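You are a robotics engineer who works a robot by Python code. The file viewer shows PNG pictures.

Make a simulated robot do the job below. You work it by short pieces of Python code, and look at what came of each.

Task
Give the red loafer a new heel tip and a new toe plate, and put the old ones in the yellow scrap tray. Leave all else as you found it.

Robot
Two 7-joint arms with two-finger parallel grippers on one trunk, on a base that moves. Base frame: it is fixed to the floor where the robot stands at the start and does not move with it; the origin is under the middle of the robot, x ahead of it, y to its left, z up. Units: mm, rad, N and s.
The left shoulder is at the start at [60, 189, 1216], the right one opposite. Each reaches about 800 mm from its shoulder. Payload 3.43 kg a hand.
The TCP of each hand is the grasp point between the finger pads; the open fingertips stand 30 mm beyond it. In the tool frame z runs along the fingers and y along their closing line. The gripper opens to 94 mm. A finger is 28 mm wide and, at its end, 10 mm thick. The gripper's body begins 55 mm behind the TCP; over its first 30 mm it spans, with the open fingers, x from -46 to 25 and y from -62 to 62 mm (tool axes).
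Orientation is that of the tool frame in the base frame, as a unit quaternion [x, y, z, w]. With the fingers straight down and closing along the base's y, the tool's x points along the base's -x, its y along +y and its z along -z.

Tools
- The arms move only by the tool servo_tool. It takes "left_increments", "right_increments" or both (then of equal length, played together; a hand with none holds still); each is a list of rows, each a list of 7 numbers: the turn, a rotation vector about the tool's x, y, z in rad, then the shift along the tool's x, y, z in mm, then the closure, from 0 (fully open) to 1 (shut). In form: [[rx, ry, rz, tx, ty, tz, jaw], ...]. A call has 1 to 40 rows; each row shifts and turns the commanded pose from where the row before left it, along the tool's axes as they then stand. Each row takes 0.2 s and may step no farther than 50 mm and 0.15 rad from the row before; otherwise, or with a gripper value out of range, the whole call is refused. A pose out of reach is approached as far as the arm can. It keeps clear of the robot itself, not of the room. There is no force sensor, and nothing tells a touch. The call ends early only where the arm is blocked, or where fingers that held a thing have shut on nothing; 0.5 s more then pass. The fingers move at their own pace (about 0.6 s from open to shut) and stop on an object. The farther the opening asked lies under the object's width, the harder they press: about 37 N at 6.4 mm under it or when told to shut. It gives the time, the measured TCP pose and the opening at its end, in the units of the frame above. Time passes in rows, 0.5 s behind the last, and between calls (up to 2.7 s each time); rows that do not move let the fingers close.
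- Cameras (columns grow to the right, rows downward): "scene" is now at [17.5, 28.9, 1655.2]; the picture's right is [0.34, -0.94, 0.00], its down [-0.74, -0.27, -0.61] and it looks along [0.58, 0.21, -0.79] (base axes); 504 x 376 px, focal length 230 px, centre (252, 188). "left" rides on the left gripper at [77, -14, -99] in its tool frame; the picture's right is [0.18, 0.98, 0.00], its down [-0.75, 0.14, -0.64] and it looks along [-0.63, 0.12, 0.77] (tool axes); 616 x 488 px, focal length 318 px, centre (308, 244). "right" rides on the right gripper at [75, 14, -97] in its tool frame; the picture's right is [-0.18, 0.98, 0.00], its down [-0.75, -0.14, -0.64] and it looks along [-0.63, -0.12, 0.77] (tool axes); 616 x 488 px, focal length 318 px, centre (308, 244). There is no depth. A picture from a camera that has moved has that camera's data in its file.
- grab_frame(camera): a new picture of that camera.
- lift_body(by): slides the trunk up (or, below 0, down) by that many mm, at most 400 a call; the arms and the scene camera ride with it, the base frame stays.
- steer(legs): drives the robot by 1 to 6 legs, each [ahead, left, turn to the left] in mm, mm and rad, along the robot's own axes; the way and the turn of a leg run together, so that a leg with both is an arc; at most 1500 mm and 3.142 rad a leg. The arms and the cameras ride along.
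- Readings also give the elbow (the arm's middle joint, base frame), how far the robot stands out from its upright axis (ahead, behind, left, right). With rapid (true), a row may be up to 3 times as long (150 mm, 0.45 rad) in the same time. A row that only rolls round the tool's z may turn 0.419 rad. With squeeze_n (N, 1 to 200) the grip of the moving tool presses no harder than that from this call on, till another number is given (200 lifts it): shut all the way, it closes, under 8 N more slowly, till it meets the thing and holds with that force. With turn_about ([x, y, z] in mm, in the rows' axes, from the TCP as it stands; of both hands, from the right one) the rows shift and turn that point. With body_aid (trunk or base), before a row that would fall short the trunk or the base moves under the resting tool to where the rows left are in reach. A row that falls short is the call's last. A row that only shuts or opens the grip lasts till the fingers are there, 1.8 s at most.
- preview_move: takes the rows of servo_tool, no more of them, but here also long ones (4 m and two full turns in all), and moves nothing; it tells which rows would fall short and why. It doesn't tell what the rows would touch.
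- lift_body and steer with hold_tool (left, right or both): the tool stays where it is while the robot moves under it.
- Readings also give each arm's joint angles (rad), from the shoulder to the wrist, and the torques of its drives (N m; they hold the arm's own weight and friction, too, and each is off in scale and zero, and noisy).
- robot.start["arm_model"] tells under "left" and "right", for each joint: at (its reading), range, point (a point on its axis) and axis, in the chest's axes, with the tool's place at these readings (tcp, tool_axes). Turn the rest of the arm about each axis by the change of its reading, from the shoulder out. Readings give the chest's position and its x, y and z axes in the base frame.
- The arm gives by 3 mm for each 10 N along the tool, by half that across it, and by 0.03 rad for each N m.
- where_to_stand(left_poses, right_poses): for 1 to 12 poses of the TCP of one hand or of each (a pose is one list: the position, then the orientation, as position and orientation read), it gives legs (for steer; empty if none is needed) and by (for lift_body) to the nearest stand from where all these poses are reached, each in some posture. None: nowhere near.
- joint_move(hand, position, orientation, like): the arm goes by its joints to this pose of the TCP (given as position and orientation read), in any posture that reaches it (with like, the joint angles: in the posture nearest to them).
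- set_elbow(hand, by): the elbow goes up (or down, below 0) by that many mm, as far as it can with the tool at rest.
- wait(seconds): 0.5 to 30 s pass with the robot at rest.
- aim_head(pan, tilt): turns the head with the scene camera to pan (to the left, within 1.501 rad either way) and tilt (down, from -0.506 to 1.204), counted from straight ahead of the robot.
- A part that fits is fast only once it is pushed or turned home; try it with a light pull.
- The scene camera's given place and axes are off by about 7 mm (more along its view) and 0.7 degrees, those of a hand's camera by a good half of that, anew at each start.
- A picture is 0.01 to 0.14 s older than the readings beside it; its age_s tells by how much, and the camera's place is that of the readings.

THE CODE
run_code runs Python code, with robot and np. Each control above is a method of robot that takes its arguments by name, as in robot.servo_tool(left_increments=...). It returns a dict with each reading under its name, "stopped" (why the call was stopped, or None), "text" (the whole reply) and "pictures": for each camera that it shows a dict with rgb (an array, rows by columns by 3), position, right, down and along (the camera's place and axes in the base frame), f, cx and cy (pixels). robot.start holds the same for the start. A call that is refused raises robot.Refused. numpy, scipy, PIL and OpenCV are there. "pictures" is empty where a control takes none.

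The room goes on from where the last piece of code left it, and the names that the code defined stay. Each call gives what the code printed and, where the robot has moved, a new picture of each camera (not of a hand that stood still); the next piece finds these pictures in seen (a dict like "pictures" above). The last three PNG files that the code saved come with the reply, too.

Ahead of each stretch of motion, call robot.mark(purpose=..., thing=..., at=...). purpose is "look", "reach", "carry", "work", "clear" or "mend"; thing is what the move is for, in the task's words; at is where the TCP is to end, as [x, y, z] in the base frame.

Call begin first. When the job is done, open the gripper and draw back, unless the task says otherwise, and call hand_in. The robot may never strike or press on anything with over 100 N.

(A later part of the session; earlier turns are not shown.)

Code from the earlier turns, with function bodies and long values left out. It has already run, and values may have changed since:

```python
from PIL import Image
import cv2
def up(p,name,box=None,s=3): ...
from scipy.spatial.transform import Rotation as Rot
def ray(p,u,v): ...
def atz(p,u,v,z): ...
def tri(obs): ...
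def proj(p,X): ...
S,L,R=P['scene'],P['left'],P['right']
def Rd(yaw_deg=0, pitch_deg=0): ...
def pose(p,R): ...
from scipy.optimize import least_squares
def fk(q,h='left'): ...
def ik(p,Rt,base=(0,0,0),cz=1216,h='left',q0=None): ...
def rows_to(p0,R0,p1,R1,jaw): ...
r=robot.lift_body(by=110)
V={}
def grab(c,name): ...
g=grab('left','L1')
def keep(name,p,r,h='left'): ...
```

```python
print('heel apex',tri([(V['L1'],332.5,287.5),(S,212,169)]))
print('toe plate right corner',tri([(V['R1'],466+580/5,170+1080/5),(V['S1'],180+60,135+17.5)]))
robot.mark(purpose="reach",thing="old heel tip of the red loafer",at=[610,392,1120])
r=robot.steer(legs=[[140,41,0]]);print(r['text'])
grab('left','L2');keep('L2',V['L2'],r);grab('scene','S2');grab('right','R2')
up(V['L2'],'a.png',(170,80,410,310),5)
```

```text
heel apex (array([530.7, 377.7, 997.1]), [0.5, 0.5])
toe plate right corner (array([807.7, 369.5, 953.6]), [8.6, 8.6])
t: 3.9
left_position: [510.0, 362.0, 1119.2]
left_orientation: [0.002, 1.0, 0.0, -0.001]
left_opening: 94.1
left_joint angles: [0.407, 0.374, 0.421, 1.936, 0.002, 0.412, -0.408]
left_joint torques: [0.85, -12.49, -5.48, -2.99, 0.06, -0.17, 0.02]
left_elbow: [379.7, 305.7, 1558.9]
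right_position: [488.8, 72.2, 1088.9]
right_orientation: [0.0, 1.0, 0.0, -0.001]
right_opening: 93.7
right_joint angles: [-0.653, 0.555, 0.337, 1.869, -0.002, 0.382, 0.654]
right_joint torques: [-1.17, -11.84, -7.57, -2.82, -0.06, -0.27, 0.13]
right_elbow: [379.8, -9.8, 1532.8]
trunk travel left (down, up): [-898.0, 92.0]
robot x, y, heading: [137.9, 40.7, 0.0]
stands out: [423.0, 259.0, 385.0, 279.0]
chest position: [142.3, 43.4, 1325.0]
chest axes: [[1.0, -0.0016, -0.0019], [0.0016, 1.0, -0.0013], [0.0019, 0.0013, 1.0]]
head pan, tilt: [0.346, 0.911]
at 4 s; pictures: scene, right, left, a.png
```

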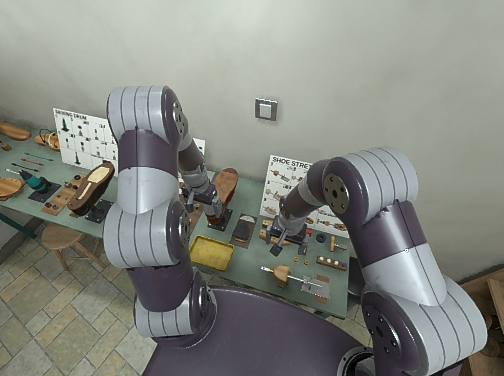

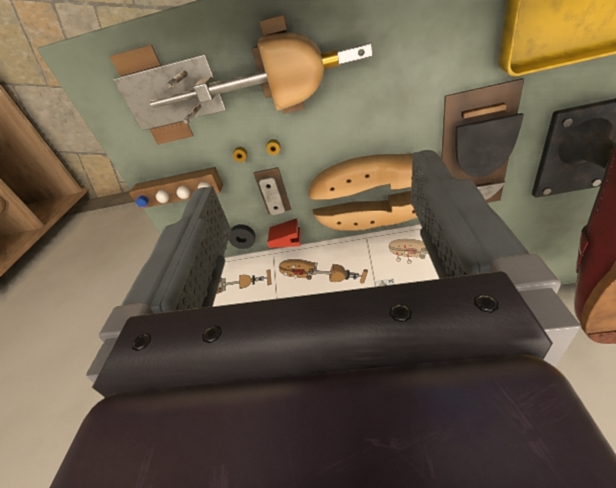

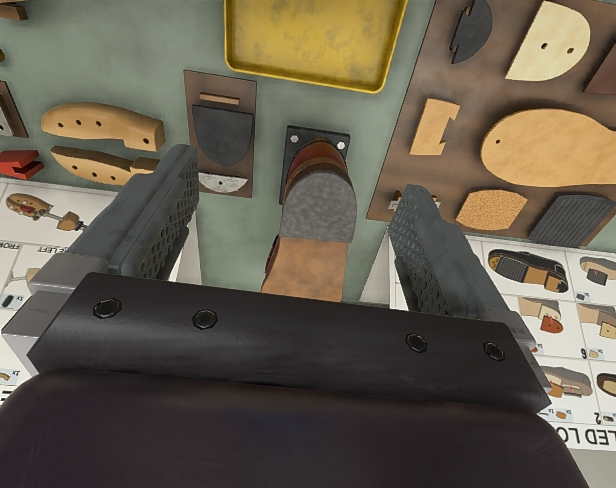

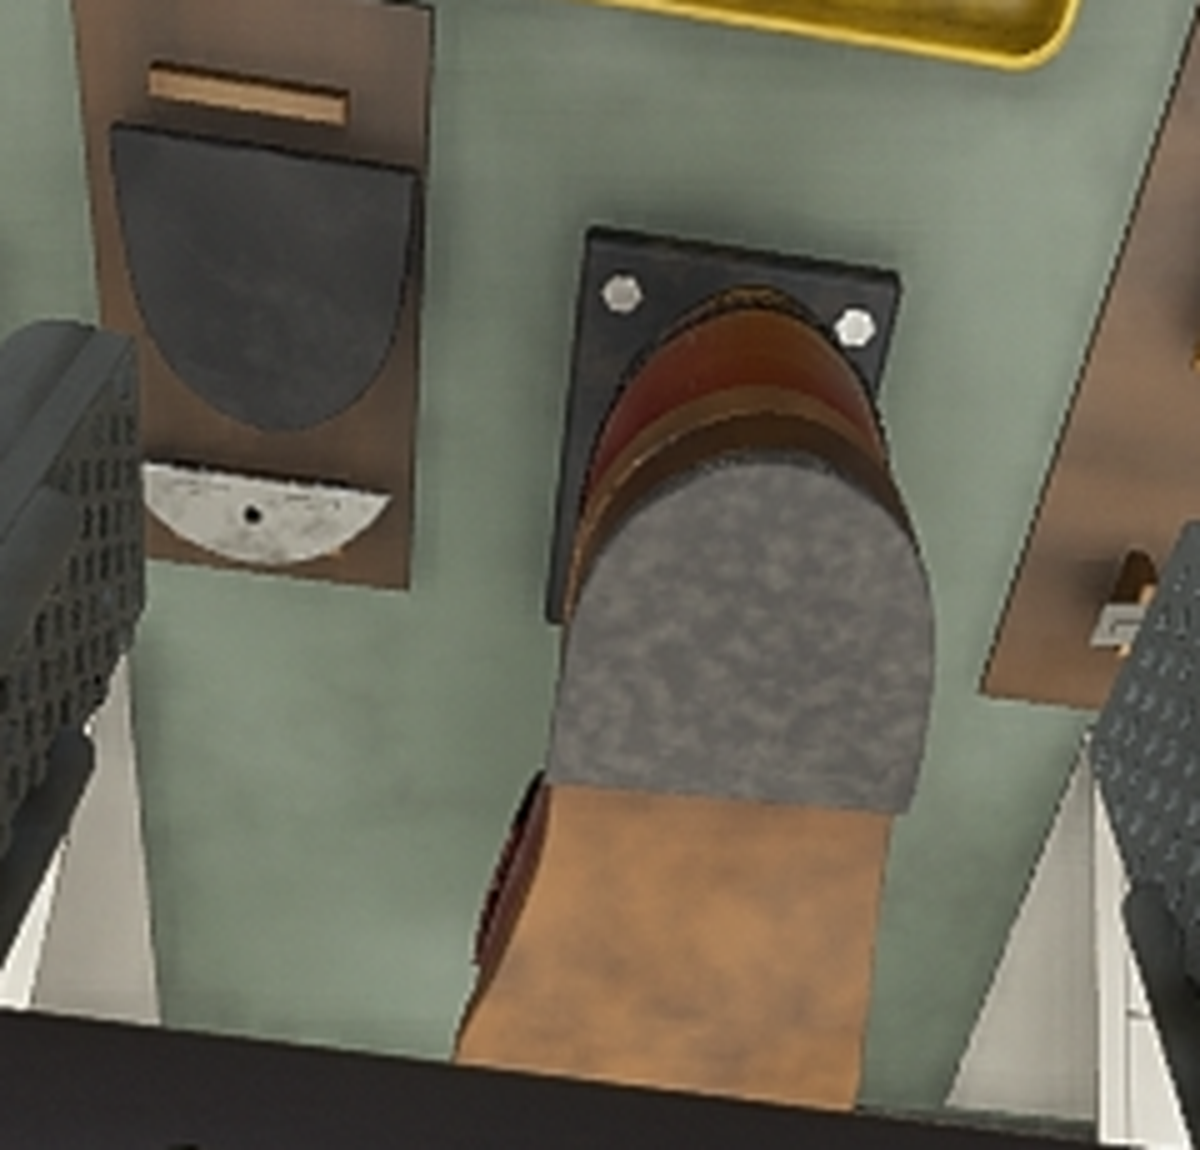

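```python
L1,L2=V['L1'],V['L2']
a=lambda x,y:(L1,200+x/8,170+y/8)
b=lambda x,y:(L2,170+x/5,80+y/5)
print('bolt r',tri([a(845,460),b(622,293)]))
print('bolt l',tri([a(1150,499),b(854,327)]))
print('mat far left',tri([a(545,772),b(408,590)]))
print('big mat corner',tri([a(1313,892),b(980,693)]))
print('new heel corners',tri([a(190,292),b(112,128)]),tri([a(585,335),b(415,177)]))
print('toe hole',tri([a(347,700),b(252,514)]))
print('heel apex',tri([a(1060,940),b(775,462)]))
for z in (990,1000):print(atz(*b(548,785),z),atz(*b(905,813),z),atz(*b(775,462),z))
up(V['R2'],'a.png',(420,60,616,360),4)
up(V['S2'],'b.png',(180,155,280,275),10)
```

```text
bolt r (array([592.8, 358.8, 816.8]), [0.3, 0.3])
bolt l (array([589.9, 419.7, 818.5]), [0.6, 0.6])
mat far left (array([698.5, 309.8, 806.8]), [0.0, 0.0])
big mat corner (array([701.3, 489. , 809.5]), [0.2, 0.2])
new heel corners (array([574.3, 232.1, 820. ]), [0.2, 0.2]) (array([573.6, 304.6, 815.8]), [0.7, 0.7])
toe hole (array([674.4, 265.9, 817.8]), [0.2, 0.2])
heel apex (array([555.1, 384.4, 973.4]), [0.2, 0.2])
[617.93 354.85 990.  ] [612.31 420.83 990.  ] [547.02 381.67 990.  ]
[ 609.91  354.53 1000.  ] [ 604.53  417.62 1000.  ] [ 542.11  380.18 1000.  ]
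at 4 s; pictures: a.png, b.png
```

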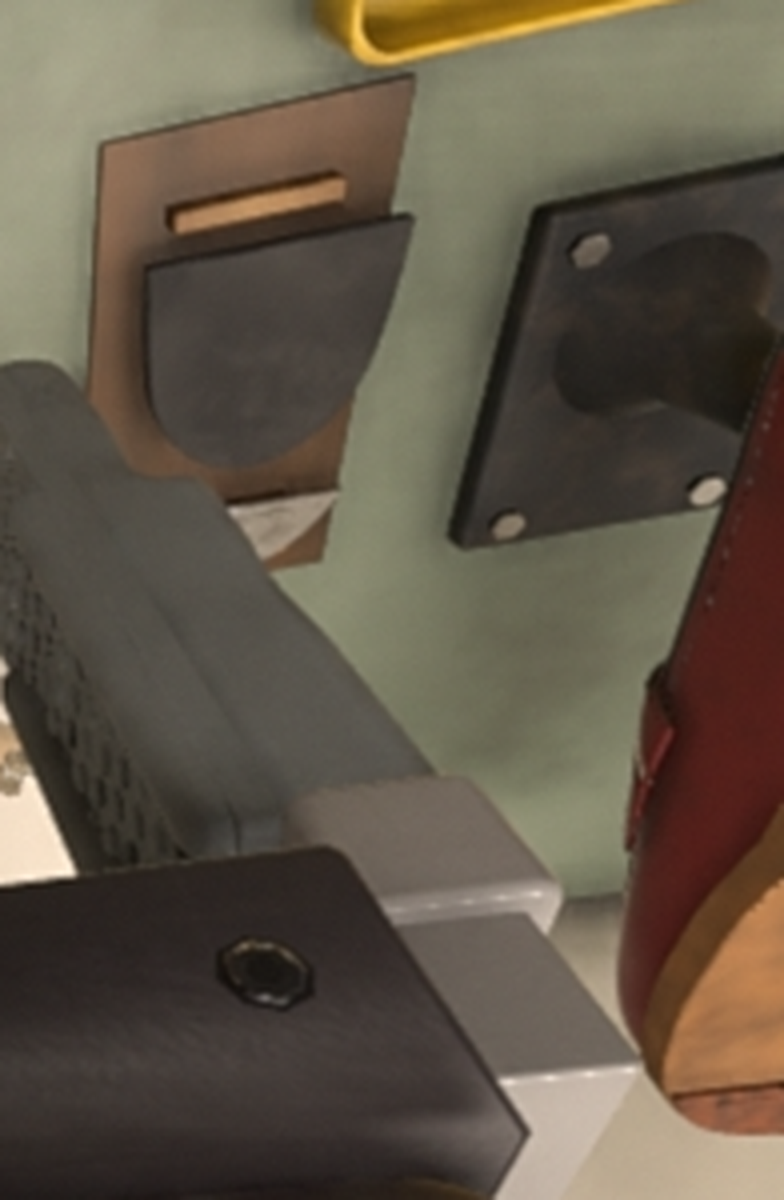

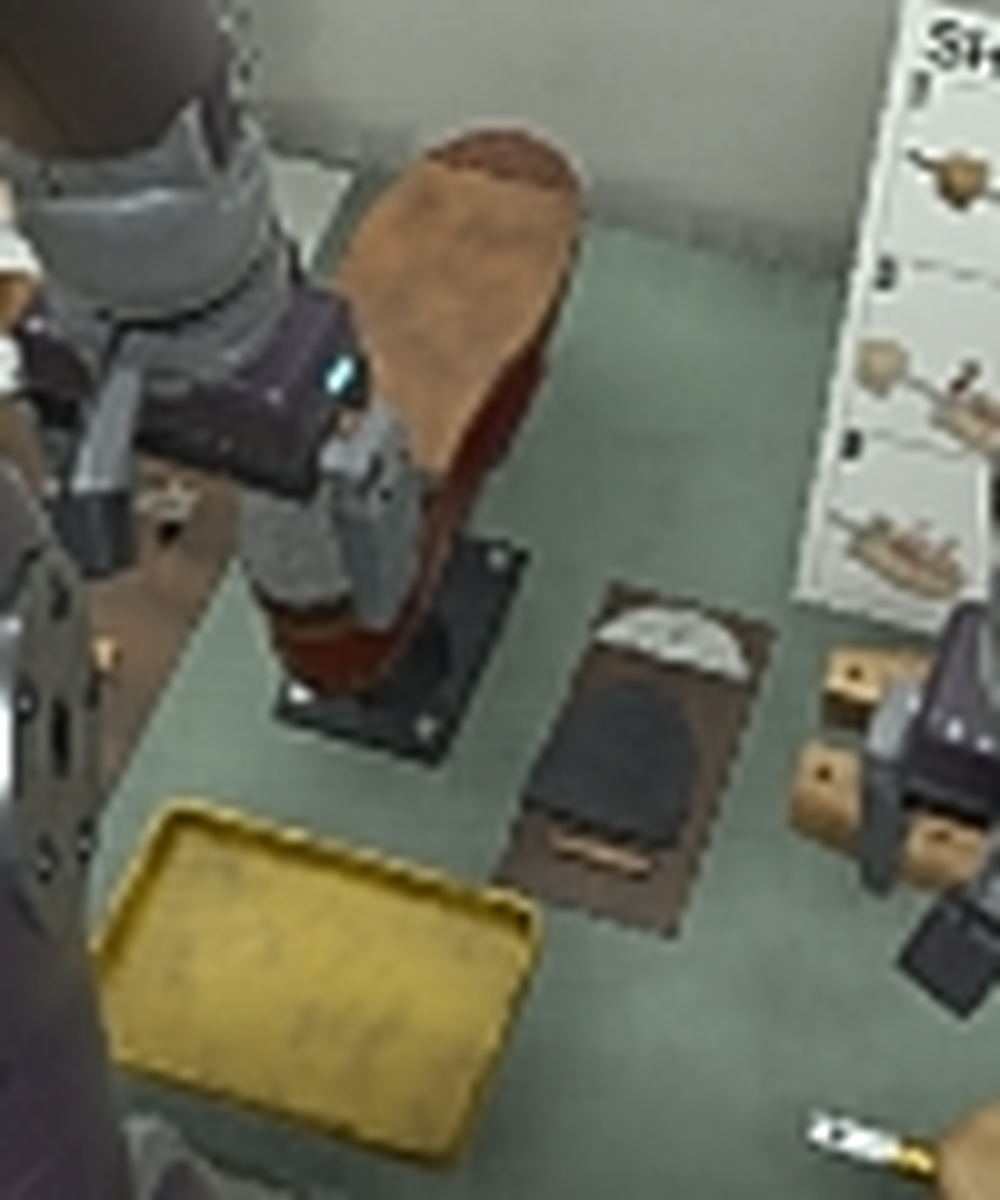

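```python
print('toe plate right corner',tri([(V['R1'],466+580/5,170+1080/5),(V['R2'],420+668/4,60+1098/4),(V['S2'],180+57.5,155+19.5)]))
robot.mark(purpose="reach",thing="old heel tip of the red loafer",at=[605,388,1120])
r=robot.steer(legs=[[97,27,0]]);print(r['text'])
grab('left','L3');keep('L3',V['L3'],r);grab('scene','S3');grab('right','R3')
up(V['L3'],'a.png',(150,0,410,310),4)
```

```text
toe plate right corner (array([804.8, 364.4, 955.8]), [5.7, 3.8, 9.4])
t: 5.6
left_position: [607.7, 389.9, 1119.3]
left_orientation: [0.002, 1.0, -0.001, -0.001]
left_opening: 94.1
left_joint angles: [0.407, 0.372, 0.421, 1.937, 0.002, 0.412, -0.408]
left_joint torques: [0.98, -12.15, -5.55, -2.78, 0.12, -0.12, 0.0]
left_elbow: [476.3, 335.0, 1559.3]
right_position: [585.1, 99.2, 1090.5]
right_orientation: [0.002, 1.0, -0.001, -0.001]
right_opening: 93.7
right_joint angles: [-0.653, 0.553, 0.337, 1.869, -0.002, 0.38, 0.654]
right_joint torques: [-1.24, -11.81, -7.61, -2.97, -0.04, -0.28, 0.1]
right_elbow: [477.5, 19.6, 1536.0]
trunk travel left (down, up): [-898.0, 92.0]
robot x, y, heading: [235.4, 65.5, -0.003]
stands out: [423.0, 252.0, 385.0, 279.0]
chest position: [239.2, 70.6, 1325.0]
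chest axes: [[1.0, -0.0027, -0.0024], [0.0027, 1.0, -0.0014], [0.0024, 0.0014, 1.0]]
head pan, tilt: [0.346, 0.911]
at 6 s; pictures: scene, right, left, a.png
```

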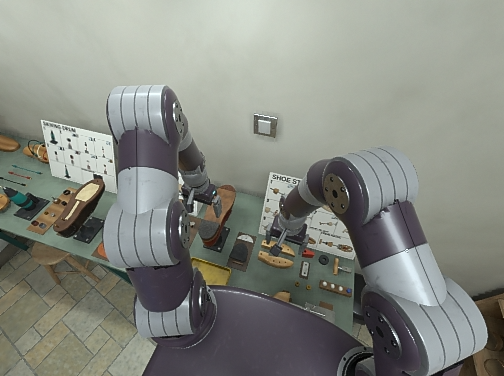

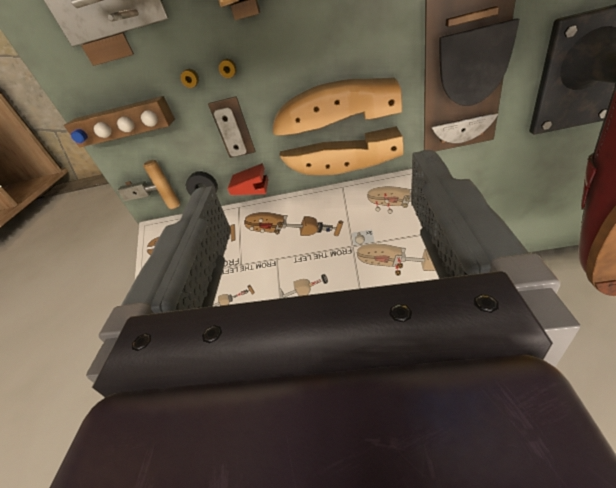

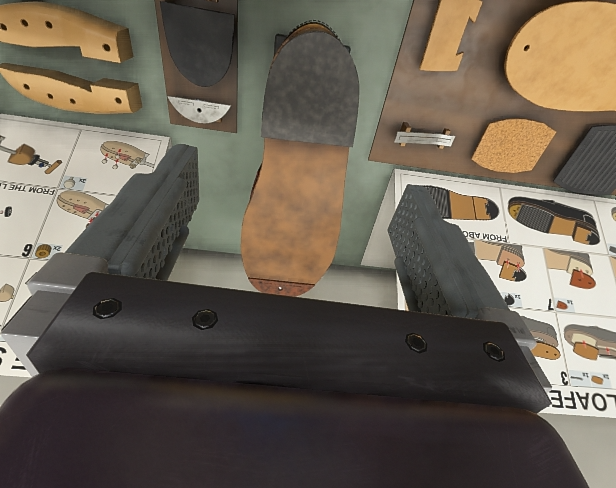

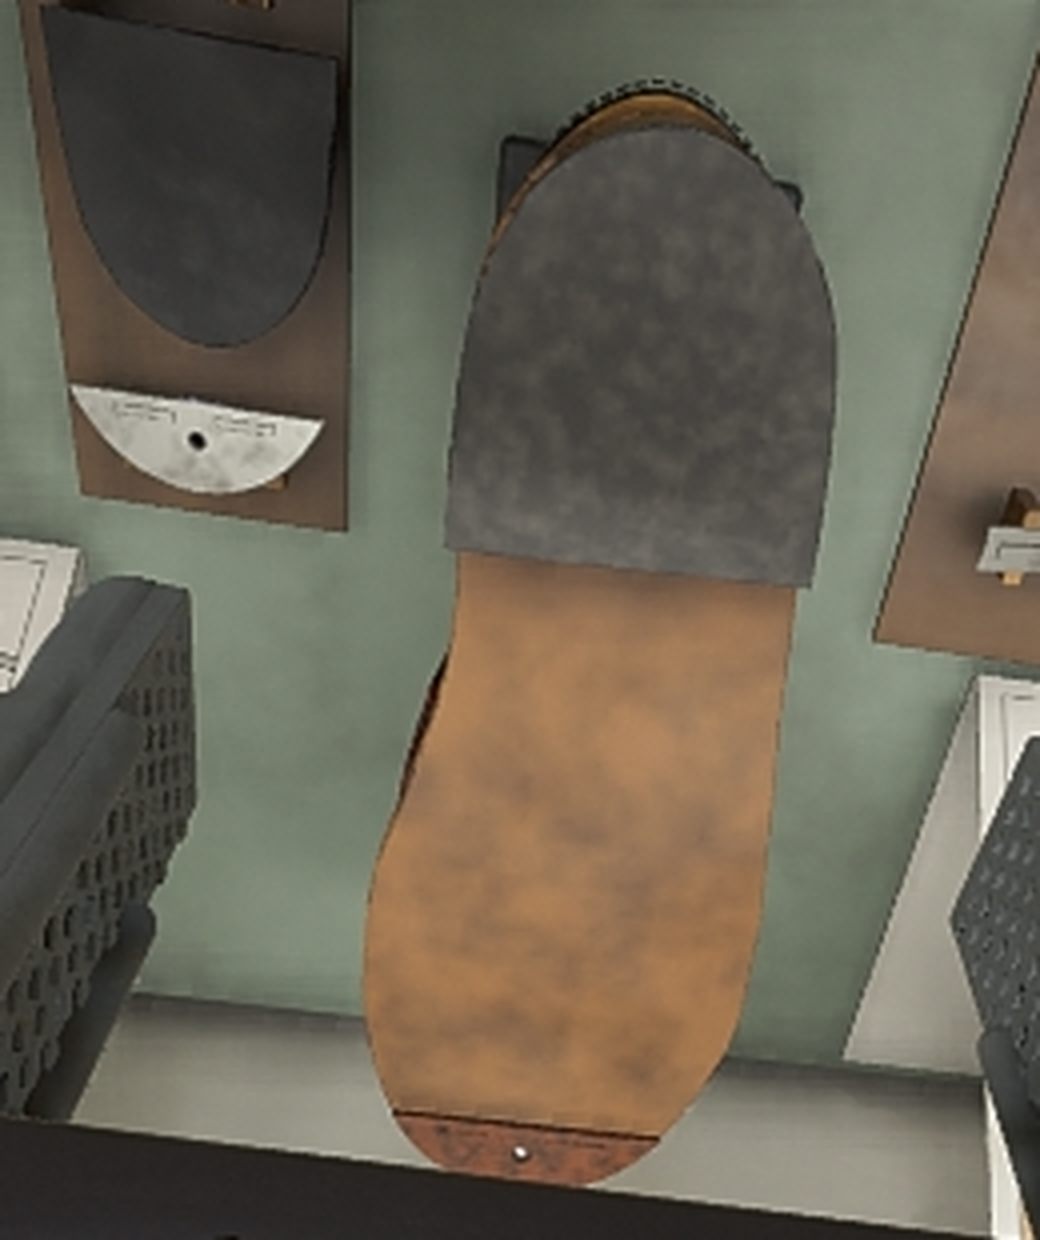

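```python
L3=V['L3']
c=lambda x,y:(L3,150+x/4,0+y/4)
print('old heel corner r',tri([b(548,785),c(444,547)]))
print('old heel corner l',tri([b(905,813),c(811,588)]))
print('mat far left',tri([a(545,772),b(408,590),c(347,531)]))
print('big mat corner',tri([a(1313,892),b(980,693),c(873,641)]))
print('new heel corners',tri([a(190,292),b(112,128),c(42,8)]),tri([a(585,335),b(415,177),c(336,60)]))
print('toe hole',tri([a(347,700),b(252,514),c(197,440)]))
print('toe l corner',tri([a(533,682),b(391,494),c(324,422)]))
print('toe r corner',tri([a(170,642),c(71,385)]))
def ortho(p,z,x0,x1,y0,y1,s=8,name=None,grid=10):
    # top view: up = +x, left = +y
    xs=x1-(np.arange(int((x1-x0)*s))+.5)/s; ys=y1-(np.arange(int((y1-y0)*s))+.5)/s
    X,Y=np.meshgrid(xs,ys,indexing='ij')
    Z=z(X,Y) if callable(z) else np.full_like(X,z)
    uv=proj(p,np.stack([X,Y,Z],-1)).astype(np.float32)-0.5
    im=cv2.remap(np.array(p['rgb']).astype(np.uint8),uv[...,0],uv[...,1],cv2.INTER_CUBIC)
    if grid:
        for x in range(int(np.ceil(x0/grid))*grid,int(x1),grid):
            v=int((x1-x)*s);cv2.line(im,(0,v),(12,v),(255,255,0),1);cv2.putText(im,str(x),(14,v+4),0,0.4,(255,255,0))
            for y in range(int(np.ceil(y0/grid))*grid,int(y1),grid):
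                cv2.circle(im,(int((y1-y)*s),v),1,(0,255,255),-1)
        for y in range(int(np.ceil(y0/grid))*grid,int(y1),grid):
            u=int((y1-y)*s);cv2.line(im,(u,0),(u,12),(255,255,0),1);cv2.putText(im,str(y),(u-12,24),0,0.4,(255,255,0))
    if name:Image.fromarray(im).save(name)
    return im
up(V['R3'],'b.png',(410,0,530,160),7)
up(L3,'c.png',(155,85,245,140),14)
```

```text
old heel corner r (array([633.5, 355.1, 970.8]), [0.4, 0.4])
old heel corner l (array([630.4, 429.1, 966.6]), [0.8, 0.8])
mat far left (array([702.2, 309.5, 802.5]), [0.5, 0.9, 0.6])
big mat corner (array([708.2, 492.2, 801.6]), [0.7, 1.4, 0.8])
new heel corners (array([575.8, 231.3, 817.8]), [0.3, 0.7, 0.8]) (array([573.7, 304.3, 816. ]), [1.1, 0.4, 0.7])
toe hole (array([677.1, 265.2, 814.7]), [0.6, 0.7, 0.7])
toe l corner (array([664.3, 303.7, 814.7]), [0.9, 1.3, 1.2])
toe r corner (array([668.6, 227.9, 813.6]), [0.2, 0.2])
at 6 s; pictures: b.png, c.png
```

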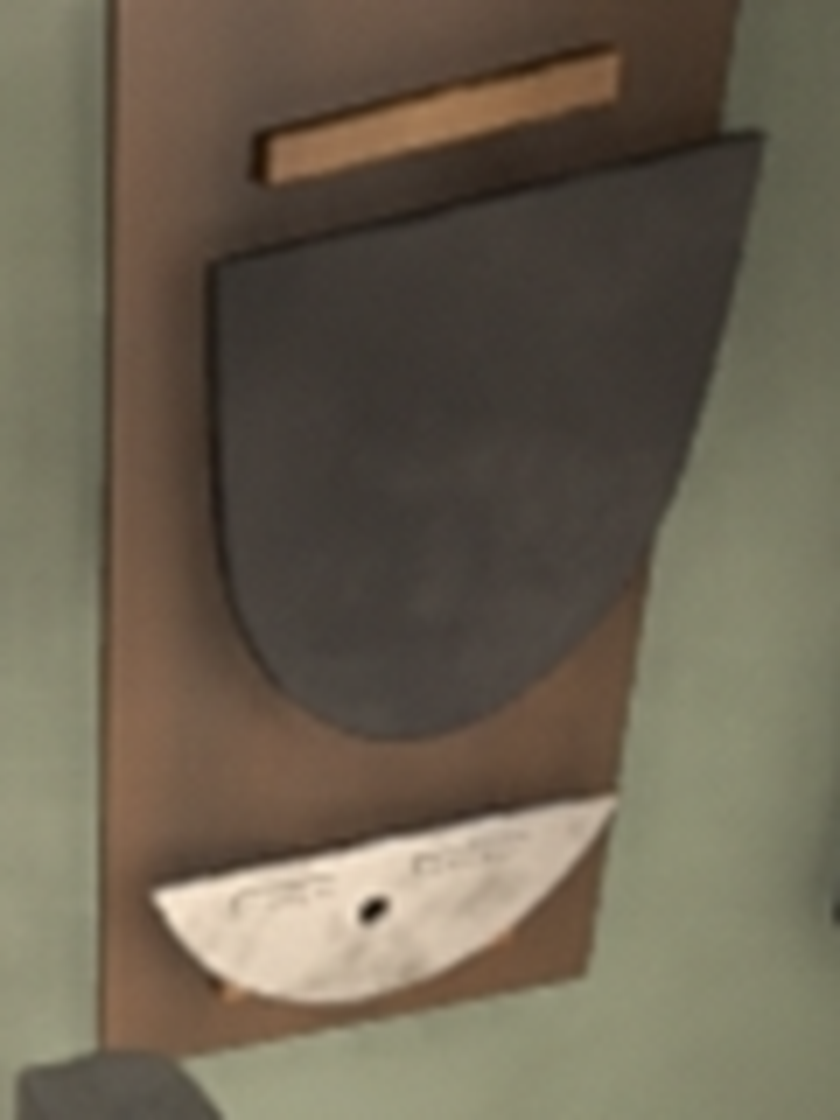

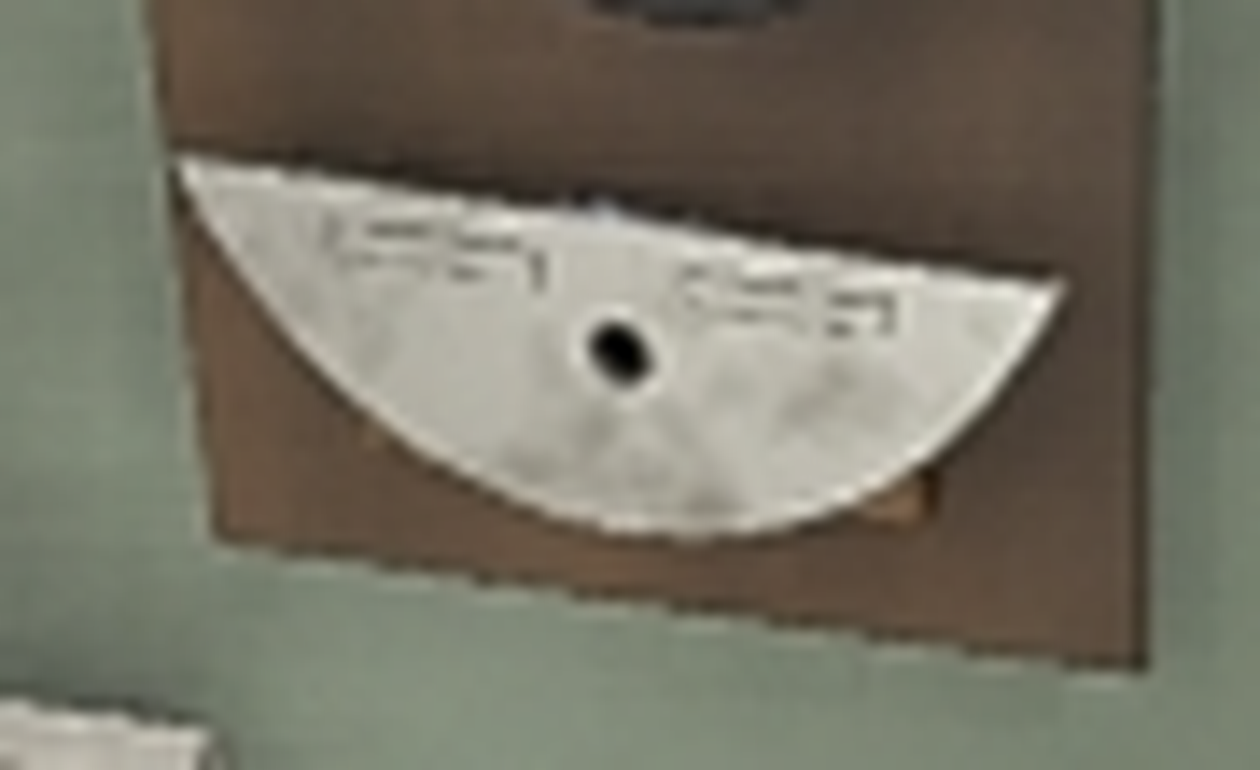

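```python
def avg(c,n=6):
    ps=[robot.grab_frame(camera=c)['pictures'][c] for _ in range(n)]
    p=dict(ps[-1]);p['rgb']=np.mean([np.array(q['rgb'],float) for q in ps],0).round().astype(np.uint8)
    return p,ps
p,ps=avg('left',4)
print([q['position'] for q in ps],np.std(np.array(ps[0]['rgb'],float)-ps[1]['rgb']))
L3=keep('L3',p,r)
for k in ['L0','L1','L2','L3']:
    p=V[k];Rt=Rot.from_quat(p['tq'])
    print(k,Rt.inv().apply(p['position']-p['tp']),(Rt.inv().apply([p['right'],p['down'],p['along']])*1000).round(1).tolist())
def zoom(p,box,s,name=None,gain=1,pts=None):
    im=np.array(p['rgb']).astype(float)*gain
    im=Image.fromarray(np.clip(im,0,255).astype(np.uint8)).crop(box);im=np.array(im.resize((im.width*s,im.height*s),Image.BICUBIC))
    for u in range((box[0]//10+1)*10,box[2],10):
        x=(u-box[0])*s;cv2.line(im,(x,0),(x,8),(255,255,0),1);cv2.putText(im,str(u),(x-12,20),0,0.38,(255,255,0))
    for v in range((box[1]//10+1)*10,box[3],10):
        y=(v-box[1])*s;cv2.line(im,(0,y),(8,y),(255,255,0),1);cv2.putText(im,str(v),(10,y+4),0,0.38,(255,255,0))
    if pts is not None:
        for col,pp in zip([(255,0,0),(0,255,0),(0,255,255),(255,0,255)],pts):
            for u,v in pp: cv2.circle(im,(int(round((u-box[0])*s-.5)),int(round((v-box[1])*s-.5))),1,col,-1)
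    if name:Image.fromarray(im).save(name)
    return im
zoom(V['L0'],(120,135,220,290),8,'a.png',1.5);zoom(V['L0'],(375,175,475,330),8,'b.png',1.5)
```

```text
[array([ 531.7,  374.6, 1220.4]), array([ 531.7,  374.6, 1220.4]), array([ 531.7,  374.6, 1220.4]), array([ 531.7,  374.6, 1220.4])] 2.3660523894998926
L0 [  75.77  -15.05 -100.55] [[185.1, 982.7, 0.4], [-753.2, 142.2, -642.2], [-631.2, 118.5, 766.5]]
L1 [ 76.17 -13.75 -98.85] [[184.9, 982.7, 2.5], [-753.4, 143.3, -641.8], [-631.1, 116.8, 766.9]]
L2 [ 75.24 -14.6  -98.65] [[186.7, 982.4, 2.3], [-753.9, 144.7, -640.8], [-629.9, 117.9, 767.7]]
L3 [  76.14  -15.81 -100.92] [[184.4, 982.9, 0.4], [-753.7, 141.6, -641.9], [-630.9, 118.1, 766.8]]
at 6 s; pictures: a.png, b.png
```

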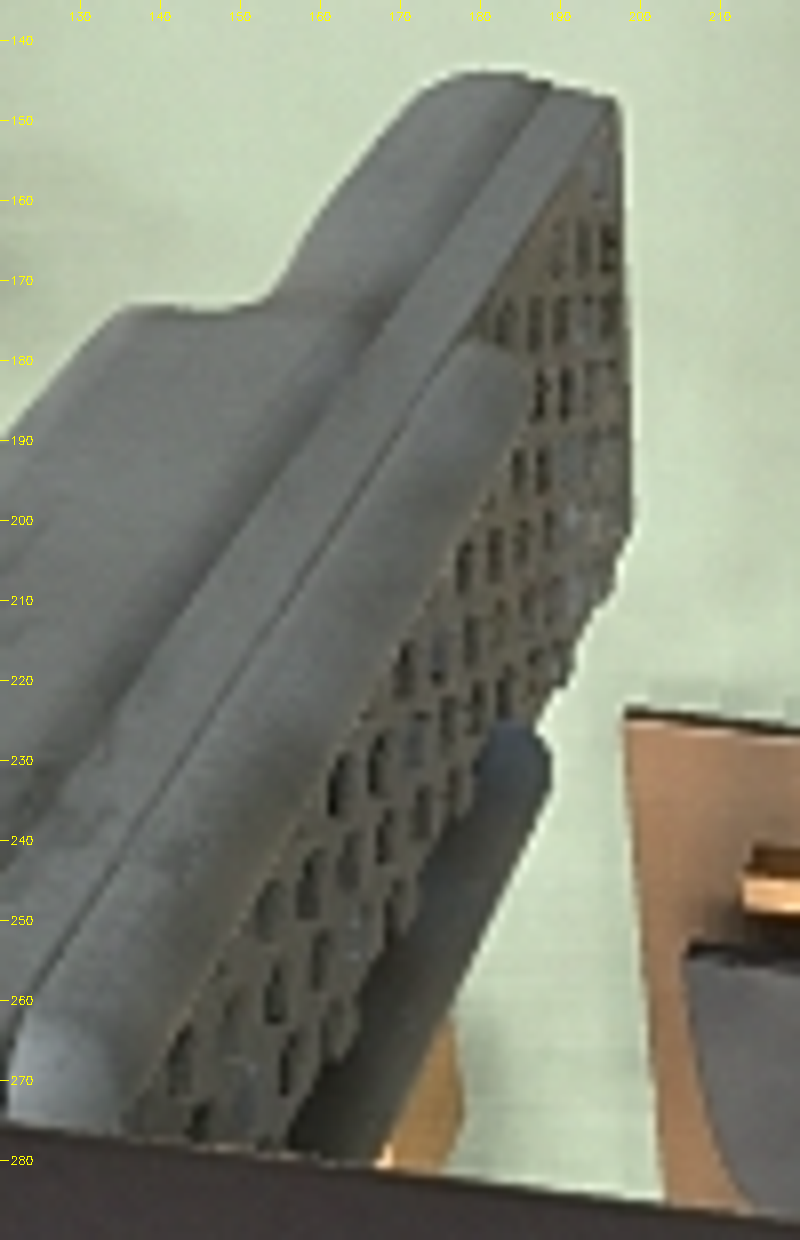

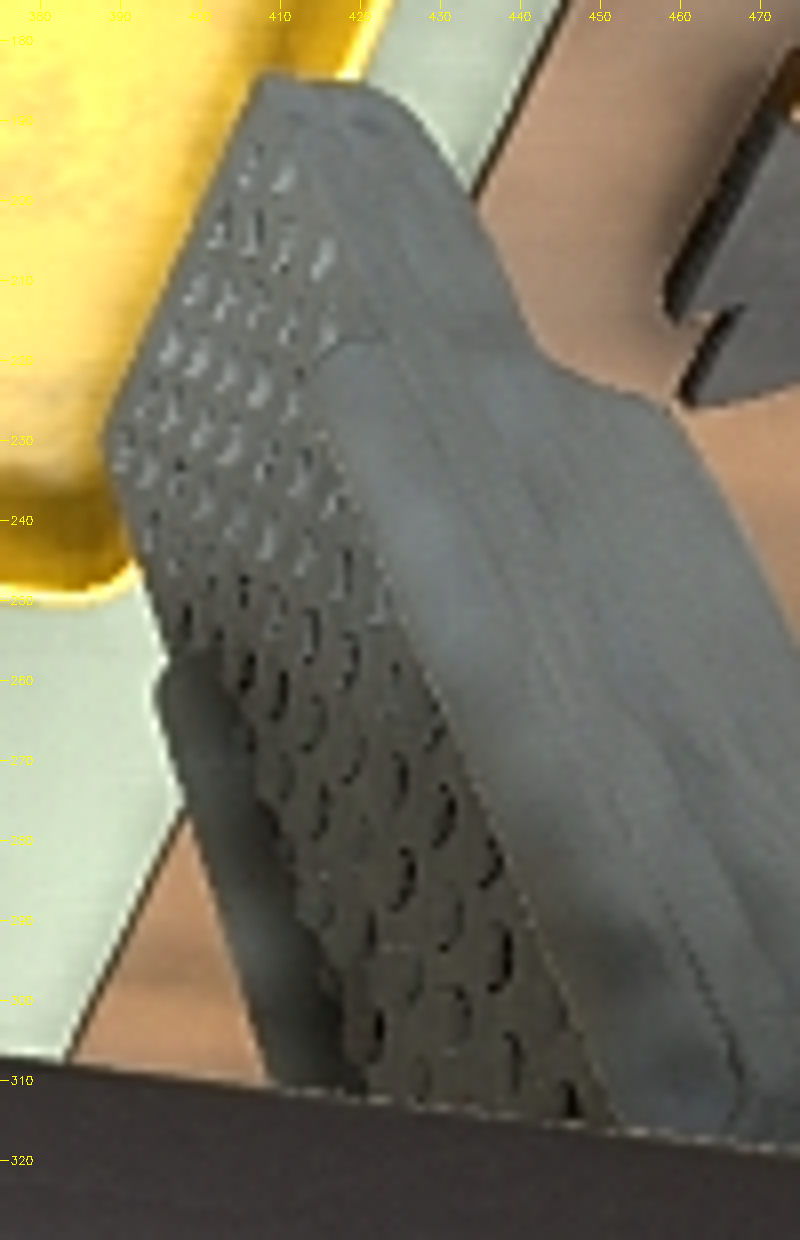

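```python
Cn=np.array([76.0,-14.7,-99.6]);Rn=Rot.from_matrix(np.array([[185.3,982.7,1.4],[-753.6,143.0,-641.7],[-630.8,117.8,767.0]]).T/1000)
def camT(C=Cn,Rc=Rn,f=318.2):
    M=Rc.as_matrix();return dict(position=C,right=M[:,0],down=M[:,1],along=M[:,2],f=f,cx=308,cy=244)
T=camT()
def aty(p,u,v,y):
    o,d=ray(p,u,v);return o+d*(y-o[1])/d[1]
FP=[((197.6,147),(407.6,184)),((199.3,201.5),(387.6,230.5))]
for A,B in FP: print(aty(T,*A,-47),aty(T,*B,47))
# features on the bench plane, matched by LK on top views
def gray(im):return cv2.cvtColor(im,cv2.COLOR_RGB2GRAY)
gm=np.full((488,616),255,np.uint8)
cv2.fillPoly(gm,[np.array([(0,300),(55,248),(130,168),(170,138),(205,140),(205,205),(172,275),(395,303),(382,230),(402,176),(432,180),(470,225),(535,315),(560,400),(616,488),(0,488)],np.int32)],0)
def match(pa,pb,z,box,s=1.0,n=150,mask=None):
    x0,x1,y0,y1=box
    A=gray(ortho(pa,z,*box,s=s,grid=0));B=gray(ortho(pb,z,*box,s=s,grid=0))
    mk=gm if mask is None else mask
    m=np.minimum(ortho(dict(pa,rgb=mk),z,*box,s=s,grid=0),ortho(dict(pb,rgb=mk),z,*box,s=s,grid=0))
    m=cv2.erode(m,np.ones((15,15),np.uint8))
    f=cv2.goodFeaturesToTrack(A,n,0.03,8,mask=(m>250).astype(np.uint8),blockSize=5)
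    g,st,e=cv2.calcOpticalFlowPyrLK(A,B,f,None,winSize=(13,13),maxLevel=1)
    h,st2,e2=cv2.calcOpticalFlowPyrLK(B,A,g,None,winSize=(13,13),maxLevel=1)
    ok=(st[:,0]>0)&(np.linalg.norm((h-f)[:,0],axis=1)<0.3)
    W=lambda q:np.c_[x1-(q[:,1]+.5)/s,y1-(q[:,0]+.5)/s,np.full(len(q),z)]
    return proj(pa,W(f[ok,0])),proj(pb,W(g[ok,0]))
MT={}
for ka,kb in [('L0','L1'),('L1','L2'),('L2','L3'),('L0','L2'),('L1','L3')]:
    MT[ka,kb]=match(V[ka],V[kb],815,(390,760,-50,800));print(ka,kb,len(MT[ka,kb][0]))
```

```text
[ 19.65 -47.    16.91] [ 9.31 47.   37.97]
[ -4.88 -47.    16.56] [-19.32  47.    37.5 ]
L0 L1 32
L1 L2 20
L2 L3 39
L0 L2 11
L1 L3 10
at 6 s; pictures: none, as the robot has not moved
```

```python
def toolpose(p):
    # average of the TCP reading and the pose implied by the camera's reading
    Rc=Rot.from_matrix(np.array([p['right'],p['down'],p['along']]).T)
    R2=Rc*Rn.inv();R1=Rot.from_quat(p['tq'])
    Rm=R1*Rot.from_rotvec(0.5*(R1.inv()*R2).as_rotvec())
    return 0.5*(p['tp']+p['position']-Rm.apply(Cn)),Rm
def mkcam(tp,Rt,C,Rc,f=318.2):
    M=(Rt*Rc).as_matrix();return dict(position=tp+Rt.apply(C),right=M[:,0],down=M[:,1],along=M[:,2],f=f,cx=308,cy=244)
TR={}
A_=lambda x,y:('L1',200+x/8,170+y/8)
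B_=lambda x,y:('L2',170+x/5,80+y/5)
C_=lambda x,y:('L3',150+x/4,y/4)
Z_=lambda x,y:('L0',170+x/6,200+y/6)
TR['bolt_r']=[Z_(810,462),A_(845,460),B_(622,293)]
TR['bolt_l']=[Z_(1082,493),A_(1150,499),B_(854,327)]
TR['mat_fl']=[A_(545,772),B_(408,590),C_(347,531)]
TR['big']=[A_(1313,892),B_(980,693),C_(873,641)]
TR['hole']=[A_(347,700),B_(252,514),C_(197,440)]
TR['oh_r']=[B_(548,785),C_(444,547)]
TR['oh_l']=[B_(905,813),C_(811,588)]
TR['nh_r']=[Z_(215,330),A_(190,292),B_(112,128),C_(42,8)]
TR['nh_l']=[Z_(573,367),A_(585,335),B_(415,177),C_(336,60)]
for (ka,kb),(ua,ub) in MT.items():
    for i,(x,y) in enumerate(zip(ua,ub)):TR[f'_{ka}{kb}{i}']=[(ka,*x),(kb,*y)]
def BA(fitf=False,verbose=True):
    global Cc,Rcc,CAM,PT,TP
    keys=sorted({o[0] for t in TR.values() for o in t});TP0={k:toolpose(V[k]) for k in keys}
    names=list(TR);ti=np.array([i for i,n in enumerate(names) for o in TR[n]]);ki=np.array([keys.index(o[0]) for n in names for o in TR[n]]);uv=np.array([o[1:] for n in names for o in TR[n]])
    def build(x):
        C=Cn+x[:3];Rc=Rn*Rot.from_rotvec(x[3:6]/1000);f=318.2+x[7]
        tp={k:(TP0[k][0]+x[8+6*i:11+6*i],Rot.from_rotvec(x[11+6*i:14+6*i]/1000)*TP0[k][1]) for i,k in enumerate(keys)}
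        cams={k:mkcam(*tp[k],C,Rc,f) for k in keys}
        O=np.array([cams[k]['position'] for k in keys])[ki];M=np.array([[cams[k][a] for a in('right','down','along')] for k in keys])[ki]
        d=np.einsum('ni,nij->nj',np.c_[(uv-[308,244])/f,np.ones(len(uv))],M);d/=np.linalg.norm(d,axis=1)[:,None]
        Q=np.eye(3)-d[:,:,None]*d[:,None,:];w=np.ones(len(uv))
        for it in range(2):
            A=np.zeros((len(names),3,3));bb=np.zeros((len(names),3));np.add.at(A,ti,Q*w[:,None,None]);np.add.at(bb,ti,np.einsum('nij,nj->ni',Q,O)*w[:,None])
            X=np.linalg.solve(A,bb[...,None])[...,0];w=1e5/np.sum((X[ti]-O)**2,1)
        q=np.einsum('nij,nj->ni',M,X[ti]-O);e=q[:,:2]/q[:,2:]*f+[308,244]-uv
        return C,Rc,f,tp,cams,X,e
    def res(x):
        C,Rc,f,tp,cams,X,e=build(x);T=camT(C,Rc,f);w=13.5+x[6]
        e=e.ravel()/0.25;e=np.sign(e)*np.sqrt(4*np.log1p(e*e/4))
        ef=np.r_[proj(T,[w,-47,30])-FP[0][0],proj(T,[w,47,30])-FP[0][1],proj(T,[-w,-47,30])-FP[1][0],proj(T,[-w,47,30])-FP[1][1]]/0.7
        pr=(x[8:].reshape(-1,6)/[.5,.5,.5,1,1,1]).ravel()
        return np.r_[e,ef,x[:3]/3,x[3:6]/6,x[6],x[7]/(3 if fitf else .01),pr]
    s=least_squares(res,np.zeros(8+6*len(keys)),diff_step=None,x_scale=1.0)
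    Cc,Rcc,f,TP,cams,X,e=build(s.x);CAM={k:dict(cams[k],rgb=V[k]['rgb']) for k in keys};PT=dict(zip(names,X))
    global Fc;Fc=f
    if verbose:
        sd=np.sqrt(np.diag(np.linalg.inv(s.jac.T@s.jac)))
        print('mount',s.x[:8],'sd',sd[:8],'med px',np.median(np.abs(e)),'cost',s.cost)
        print(dict(zip(keys,s.x[8:].reshape(-1,6).round(1).tolist())))
        for i,n in enumerate(names):
            if n[0]!='_':print(n,X[i],np.abs(e[ti==i]).max().round(2))
BA(True);BA()
```

```text
mount [ 0.53  3.41  0.19 -1.02  0.78  0.78  0.17  0.44] sd [0.78 0.72 0.69 2.61 4.16 2.35 0.19 1.71] med px 0.028709179801694518 cost 53.25962911095848
{'L0': [-0.0, -0.0, 0.2, -0.1, -0.1, 0.2], 'L1': [-0.0, -0.2, -0.5, -0.6, 0.5, 0.3], 'L2': [0.1, 0.3, 0.8, 0.4, -0.4, -0.1], 'L3': [-0.0, -0.0, -0.5, 0.4, -0.1, -0.6]}
bolt_r [595.05 363.06 812.98] 0.03
bolt_l [592.5  424.59 814.15] 0.13
mat_fl [702.8  313.6  801.51] 0.12
big [708.71 496.41 801.07] 0.24
hole [677.72 269.18 813.55] 0.1
oh_r [631.68 359.33 973.89] 0.07
oh_l [628.15 432.26 970.69] 0.8
nh_r [576.34 235.07 815.94] 0.22
nh_l [574.1  308.43 814.93] 0.41
mount [ 0.36  3.44  0.32 -0.69  0.74  0.78  0.16  0.  ] sd [0.45 0.7  0.49 2.27 4.16 2.35 0.19 0.01] med px 0.029312648938798702 cost 53.29221722919784
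{'L0': [-0.1, -0.0, 0.2, -0.1, -0.0, 0.2], 'L1': [-0.0, -0.2, -0.5, -0.6, 0.5, 0.3], 'L2': [0.1, 0.3, 0.8, 0.4, -0.4, -0.1], 'L3': [-0.0, -0.0, -0.5, 0.4, -0.1, -0.6]}
bolt_r [594.8 363.  813.1] 0.03
bolt_l [592.24 424.54 814.27] 0.13
mat_fl [702.51 313.5  801.69] 0.12
big [708.4  496.37 801.26] 0.24
hole [677.45 269.08 813.71] 0.1
oh_r [631.58 359.29 973.95] 0.07
oh_l [628.04 432.24 970.75] 0.8
nh_r [576.1  234.97 816.05] 0.22
nh_l [573.86 308.36 815.05] 0.41
at 6 s; pictures: none, as the robot has not moved
```

```python
im=np.hstack([ortho(CAM[k],974,540,645,345,445,7) for k in ('L2','L3')]);Image.fromarray(im).save('a.png')
zoom(V['L2'],(270,150,370,255),10,'b.png',1.4)
zoom(V['L1'],(290,255,370,310),14,'c.png',1.4)
```

```text
at 6 s; pictures: a.png, b.png, c.png
```

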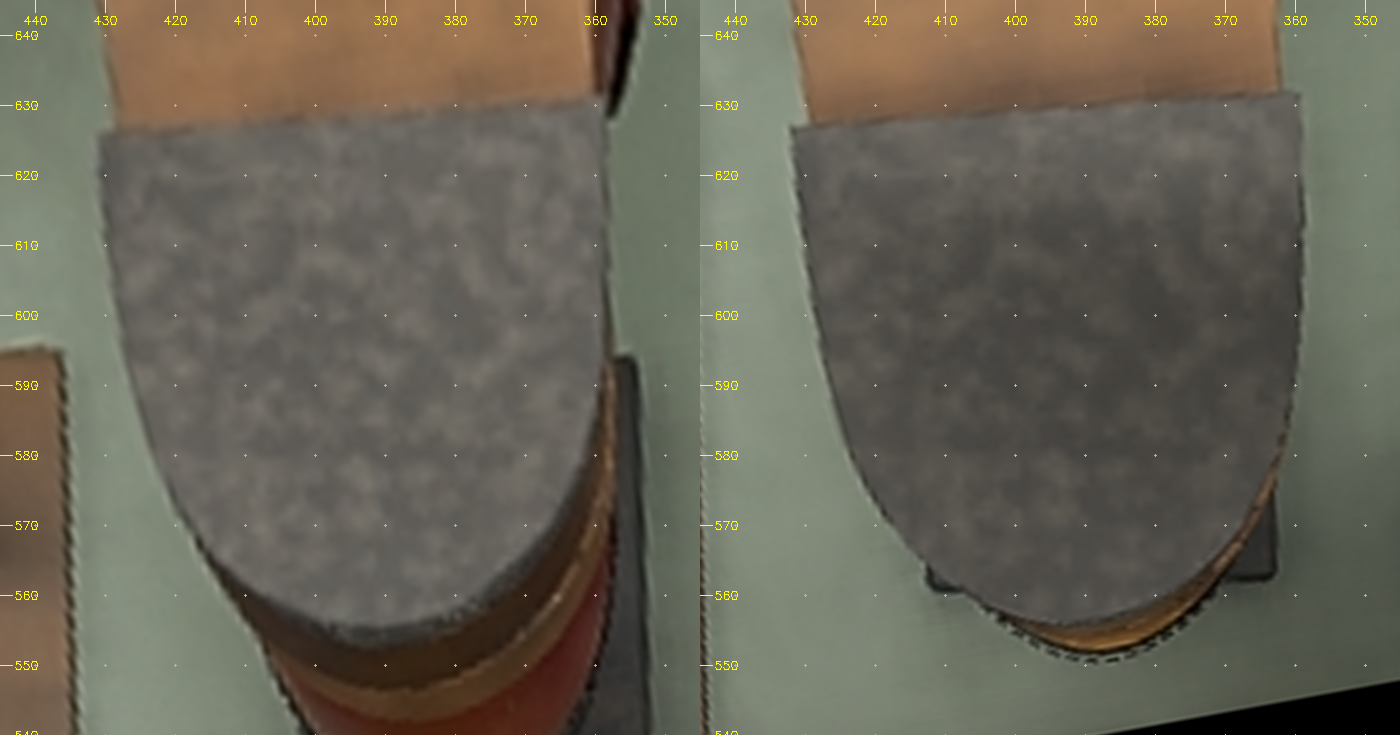

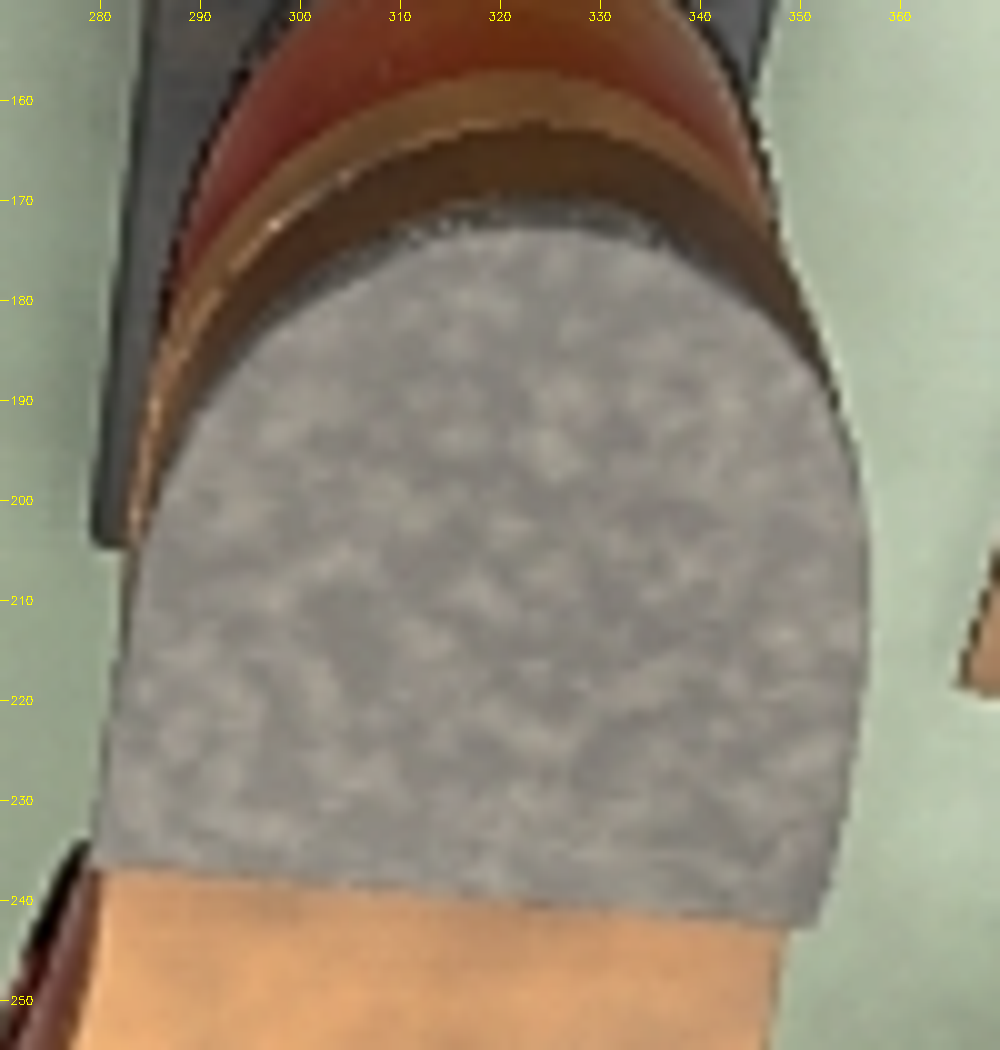

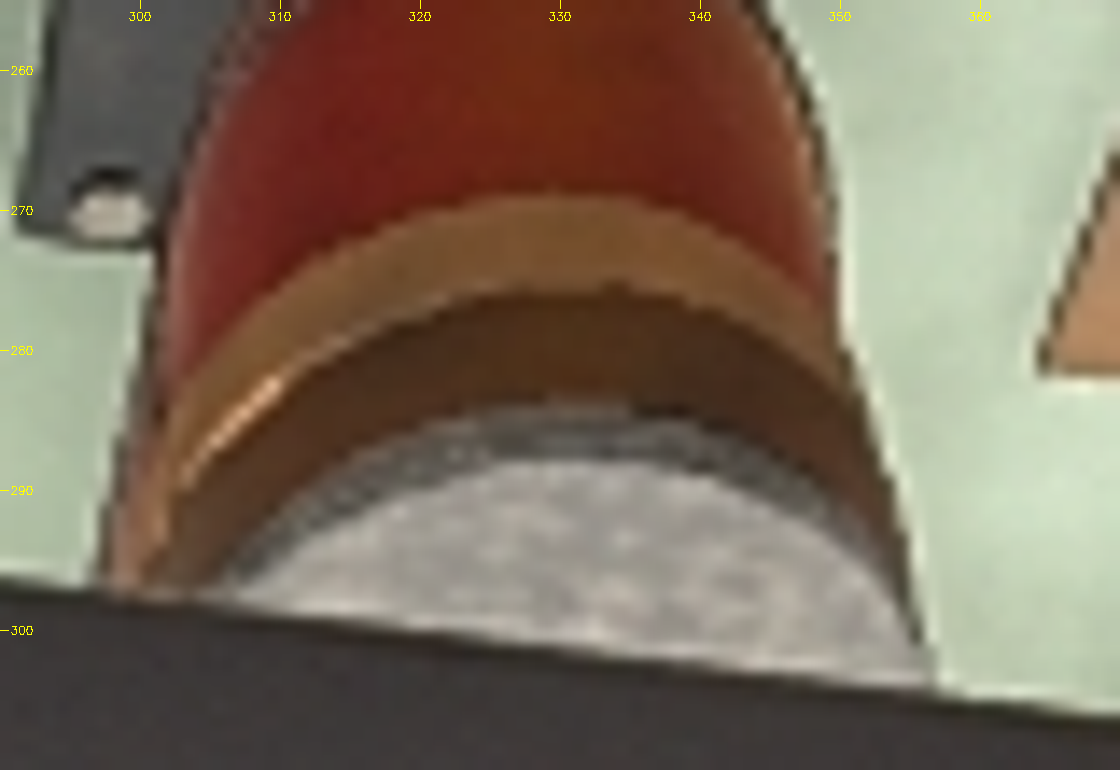

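```python
from scipy.ndimage import gaussian_filter1d, map_coordinates, gaussian_filter
CMD={'left':[TP['L3'][0].copy(),TP['L3'][1],0.0],'right':[np.array(r['right_position']),Rot.from_quat(r['right_orientation']),0.0]}
def path(wps,h='left',v=35,w=0.135,nmin=2,sm=12):
    """wps: list of (pos,Rot,jaw). Gives eased poses with rounded corners."""
    W=[tuple(CMD[h])]+[(np.array(p,float),R,j) for p,R,j in wps]
    cost=[max(np.linalg.norm(b[0]-a[0])/v,(a[1].inv()*b[1]).magnitude()/w,1e-3) for a,b in zip(W,W[1:])]
    cum=np.r_[0,np.cumsum(cost)];N=400;s=np.linspace(0,cum[-1],N)
    Pp=np.stack([np.interp(s,cum,[q[0][i] for q in W]) for i in range(3)],1)
    if len(W)>2 and sm:
        sg=min(sm/v/cum[-1]*N,N/6)
        ext=np.r_[2*Pp[0]-Pp[:0:-1],Pp,2*Pp[-1]-Pp[-2::-1]];Pp=gaussian_filter1d(ext,sg,axis=0)[N-1:2*N-1]
    n=max(nmin,int(np.ceil(cum[-1]+1.8)));vel=np.ones(n)
    if n>=4: vel[[0,-1]]=.35;vel[[1,-2]]=.75
    elif n==3: vel[[0,-1]]=.6
    u=np.cumsum(vel)/vel.sum()*cum[-1];out=[]
    for x in u:
        i=min(np.searchsorted(cum,x,'right')-1,len(cost)-1);f=min((x-cum[i])/cost[i],1)
        Rr=W[i][1]*Rot.from_rotvec(f*(W[i][1].inv()*W[i+1][1]).as_rotvec())
        out.append((np.array([np.interp(x,s,Pp[:,k]) for k in range(3)]),Rr,W[i][2]+f*(W[i+1][2]-W[i][2])))
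    return out
def torows(ps,h='left'):
    p0,R0,_=CMD[h];rows=[]
    for p,R,j in ps:
        rows+=rows_to(p0,R0,p,R,min(max(j,0),1));p0,R0=p,R
    return [[float(x) for x in q] for q in rows]
def show(r):
    Rr=Rot.from_quat(r['left_orientation'])
    print('t',r['t'],'stopped',r['stopped'],'pos',r['left_position'],'cmd',CMD['left'][0],'roterr',(Rr*CMD['left'][1].inv()).as_rotvec()*1000,'open',r['left_opening'])
    print('  q',r['left_joint angles'],'tq',r['left_joint torques'],'chest',r['chest position'])
LOG=[]
def run(ps,psr=None,**kw):
    global r
    args=dict(left_increments=torows(ps))
    if psr is not None: args['right_increments']=torows(psr,'right')
    r=robot.servo_tool(**args,**kw);CMD['left']=list(ps[-1])
    if psr is not None: CMD['right']=list(psr[-1])
    LOG.append({k:v for k,v in r.items() if k!='pictures'});show(r);return r
def snap(name,n=4):
    p,_=avg('left',n);keep(name,p,r);tp=toolpose(V[name]);TP[name]=tp;CAM[name]=dict(mkcam(*tp,Cc,Rcc,Fc),rgb=p['rgb']);return CAM[name]
print('wall',atz(CAM['L3'],200,250.5,800),atz(CAM['L3'],345,265.5,800),'posterL',atz(CAM['L3'],394.5,169,800),'posterR',atz(CAM['L3'],170,137,800))
ps=path([([592.8,393.3,1045],Rd(-86.3),0)])
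print(len(ps),robot.preview_move(left_increments=torows(ps))['text'])
robot.mark(purpose="reach",thing="old heel tip",at=[592.8,393.3,998])
run(ps);snap('L4')
```

```text
wall [923.91 258.4  800.  ] [913.1  516.36 800.  ] posterL [715.19 537.72 800.  ] posterR [725.12 225.65 800.  ]
13 every row is in reach
t 9.1 stopped None pos [590.3, 392.7, 1045.3] cmd [ 592.8  393.3 1045. ] roterr [-1.37 -1.46  4.75] open 94.1
  q [0.436, 0.522, 0.539, 1.881, 0.016, 0.194, -1.95] tq [0.38, -12.87, -5.46, -1.74, -0.03, -0.12, 0.07] chest [239.0, 70.0, 1325.0]
at 9 s; pictures: scene, left
```

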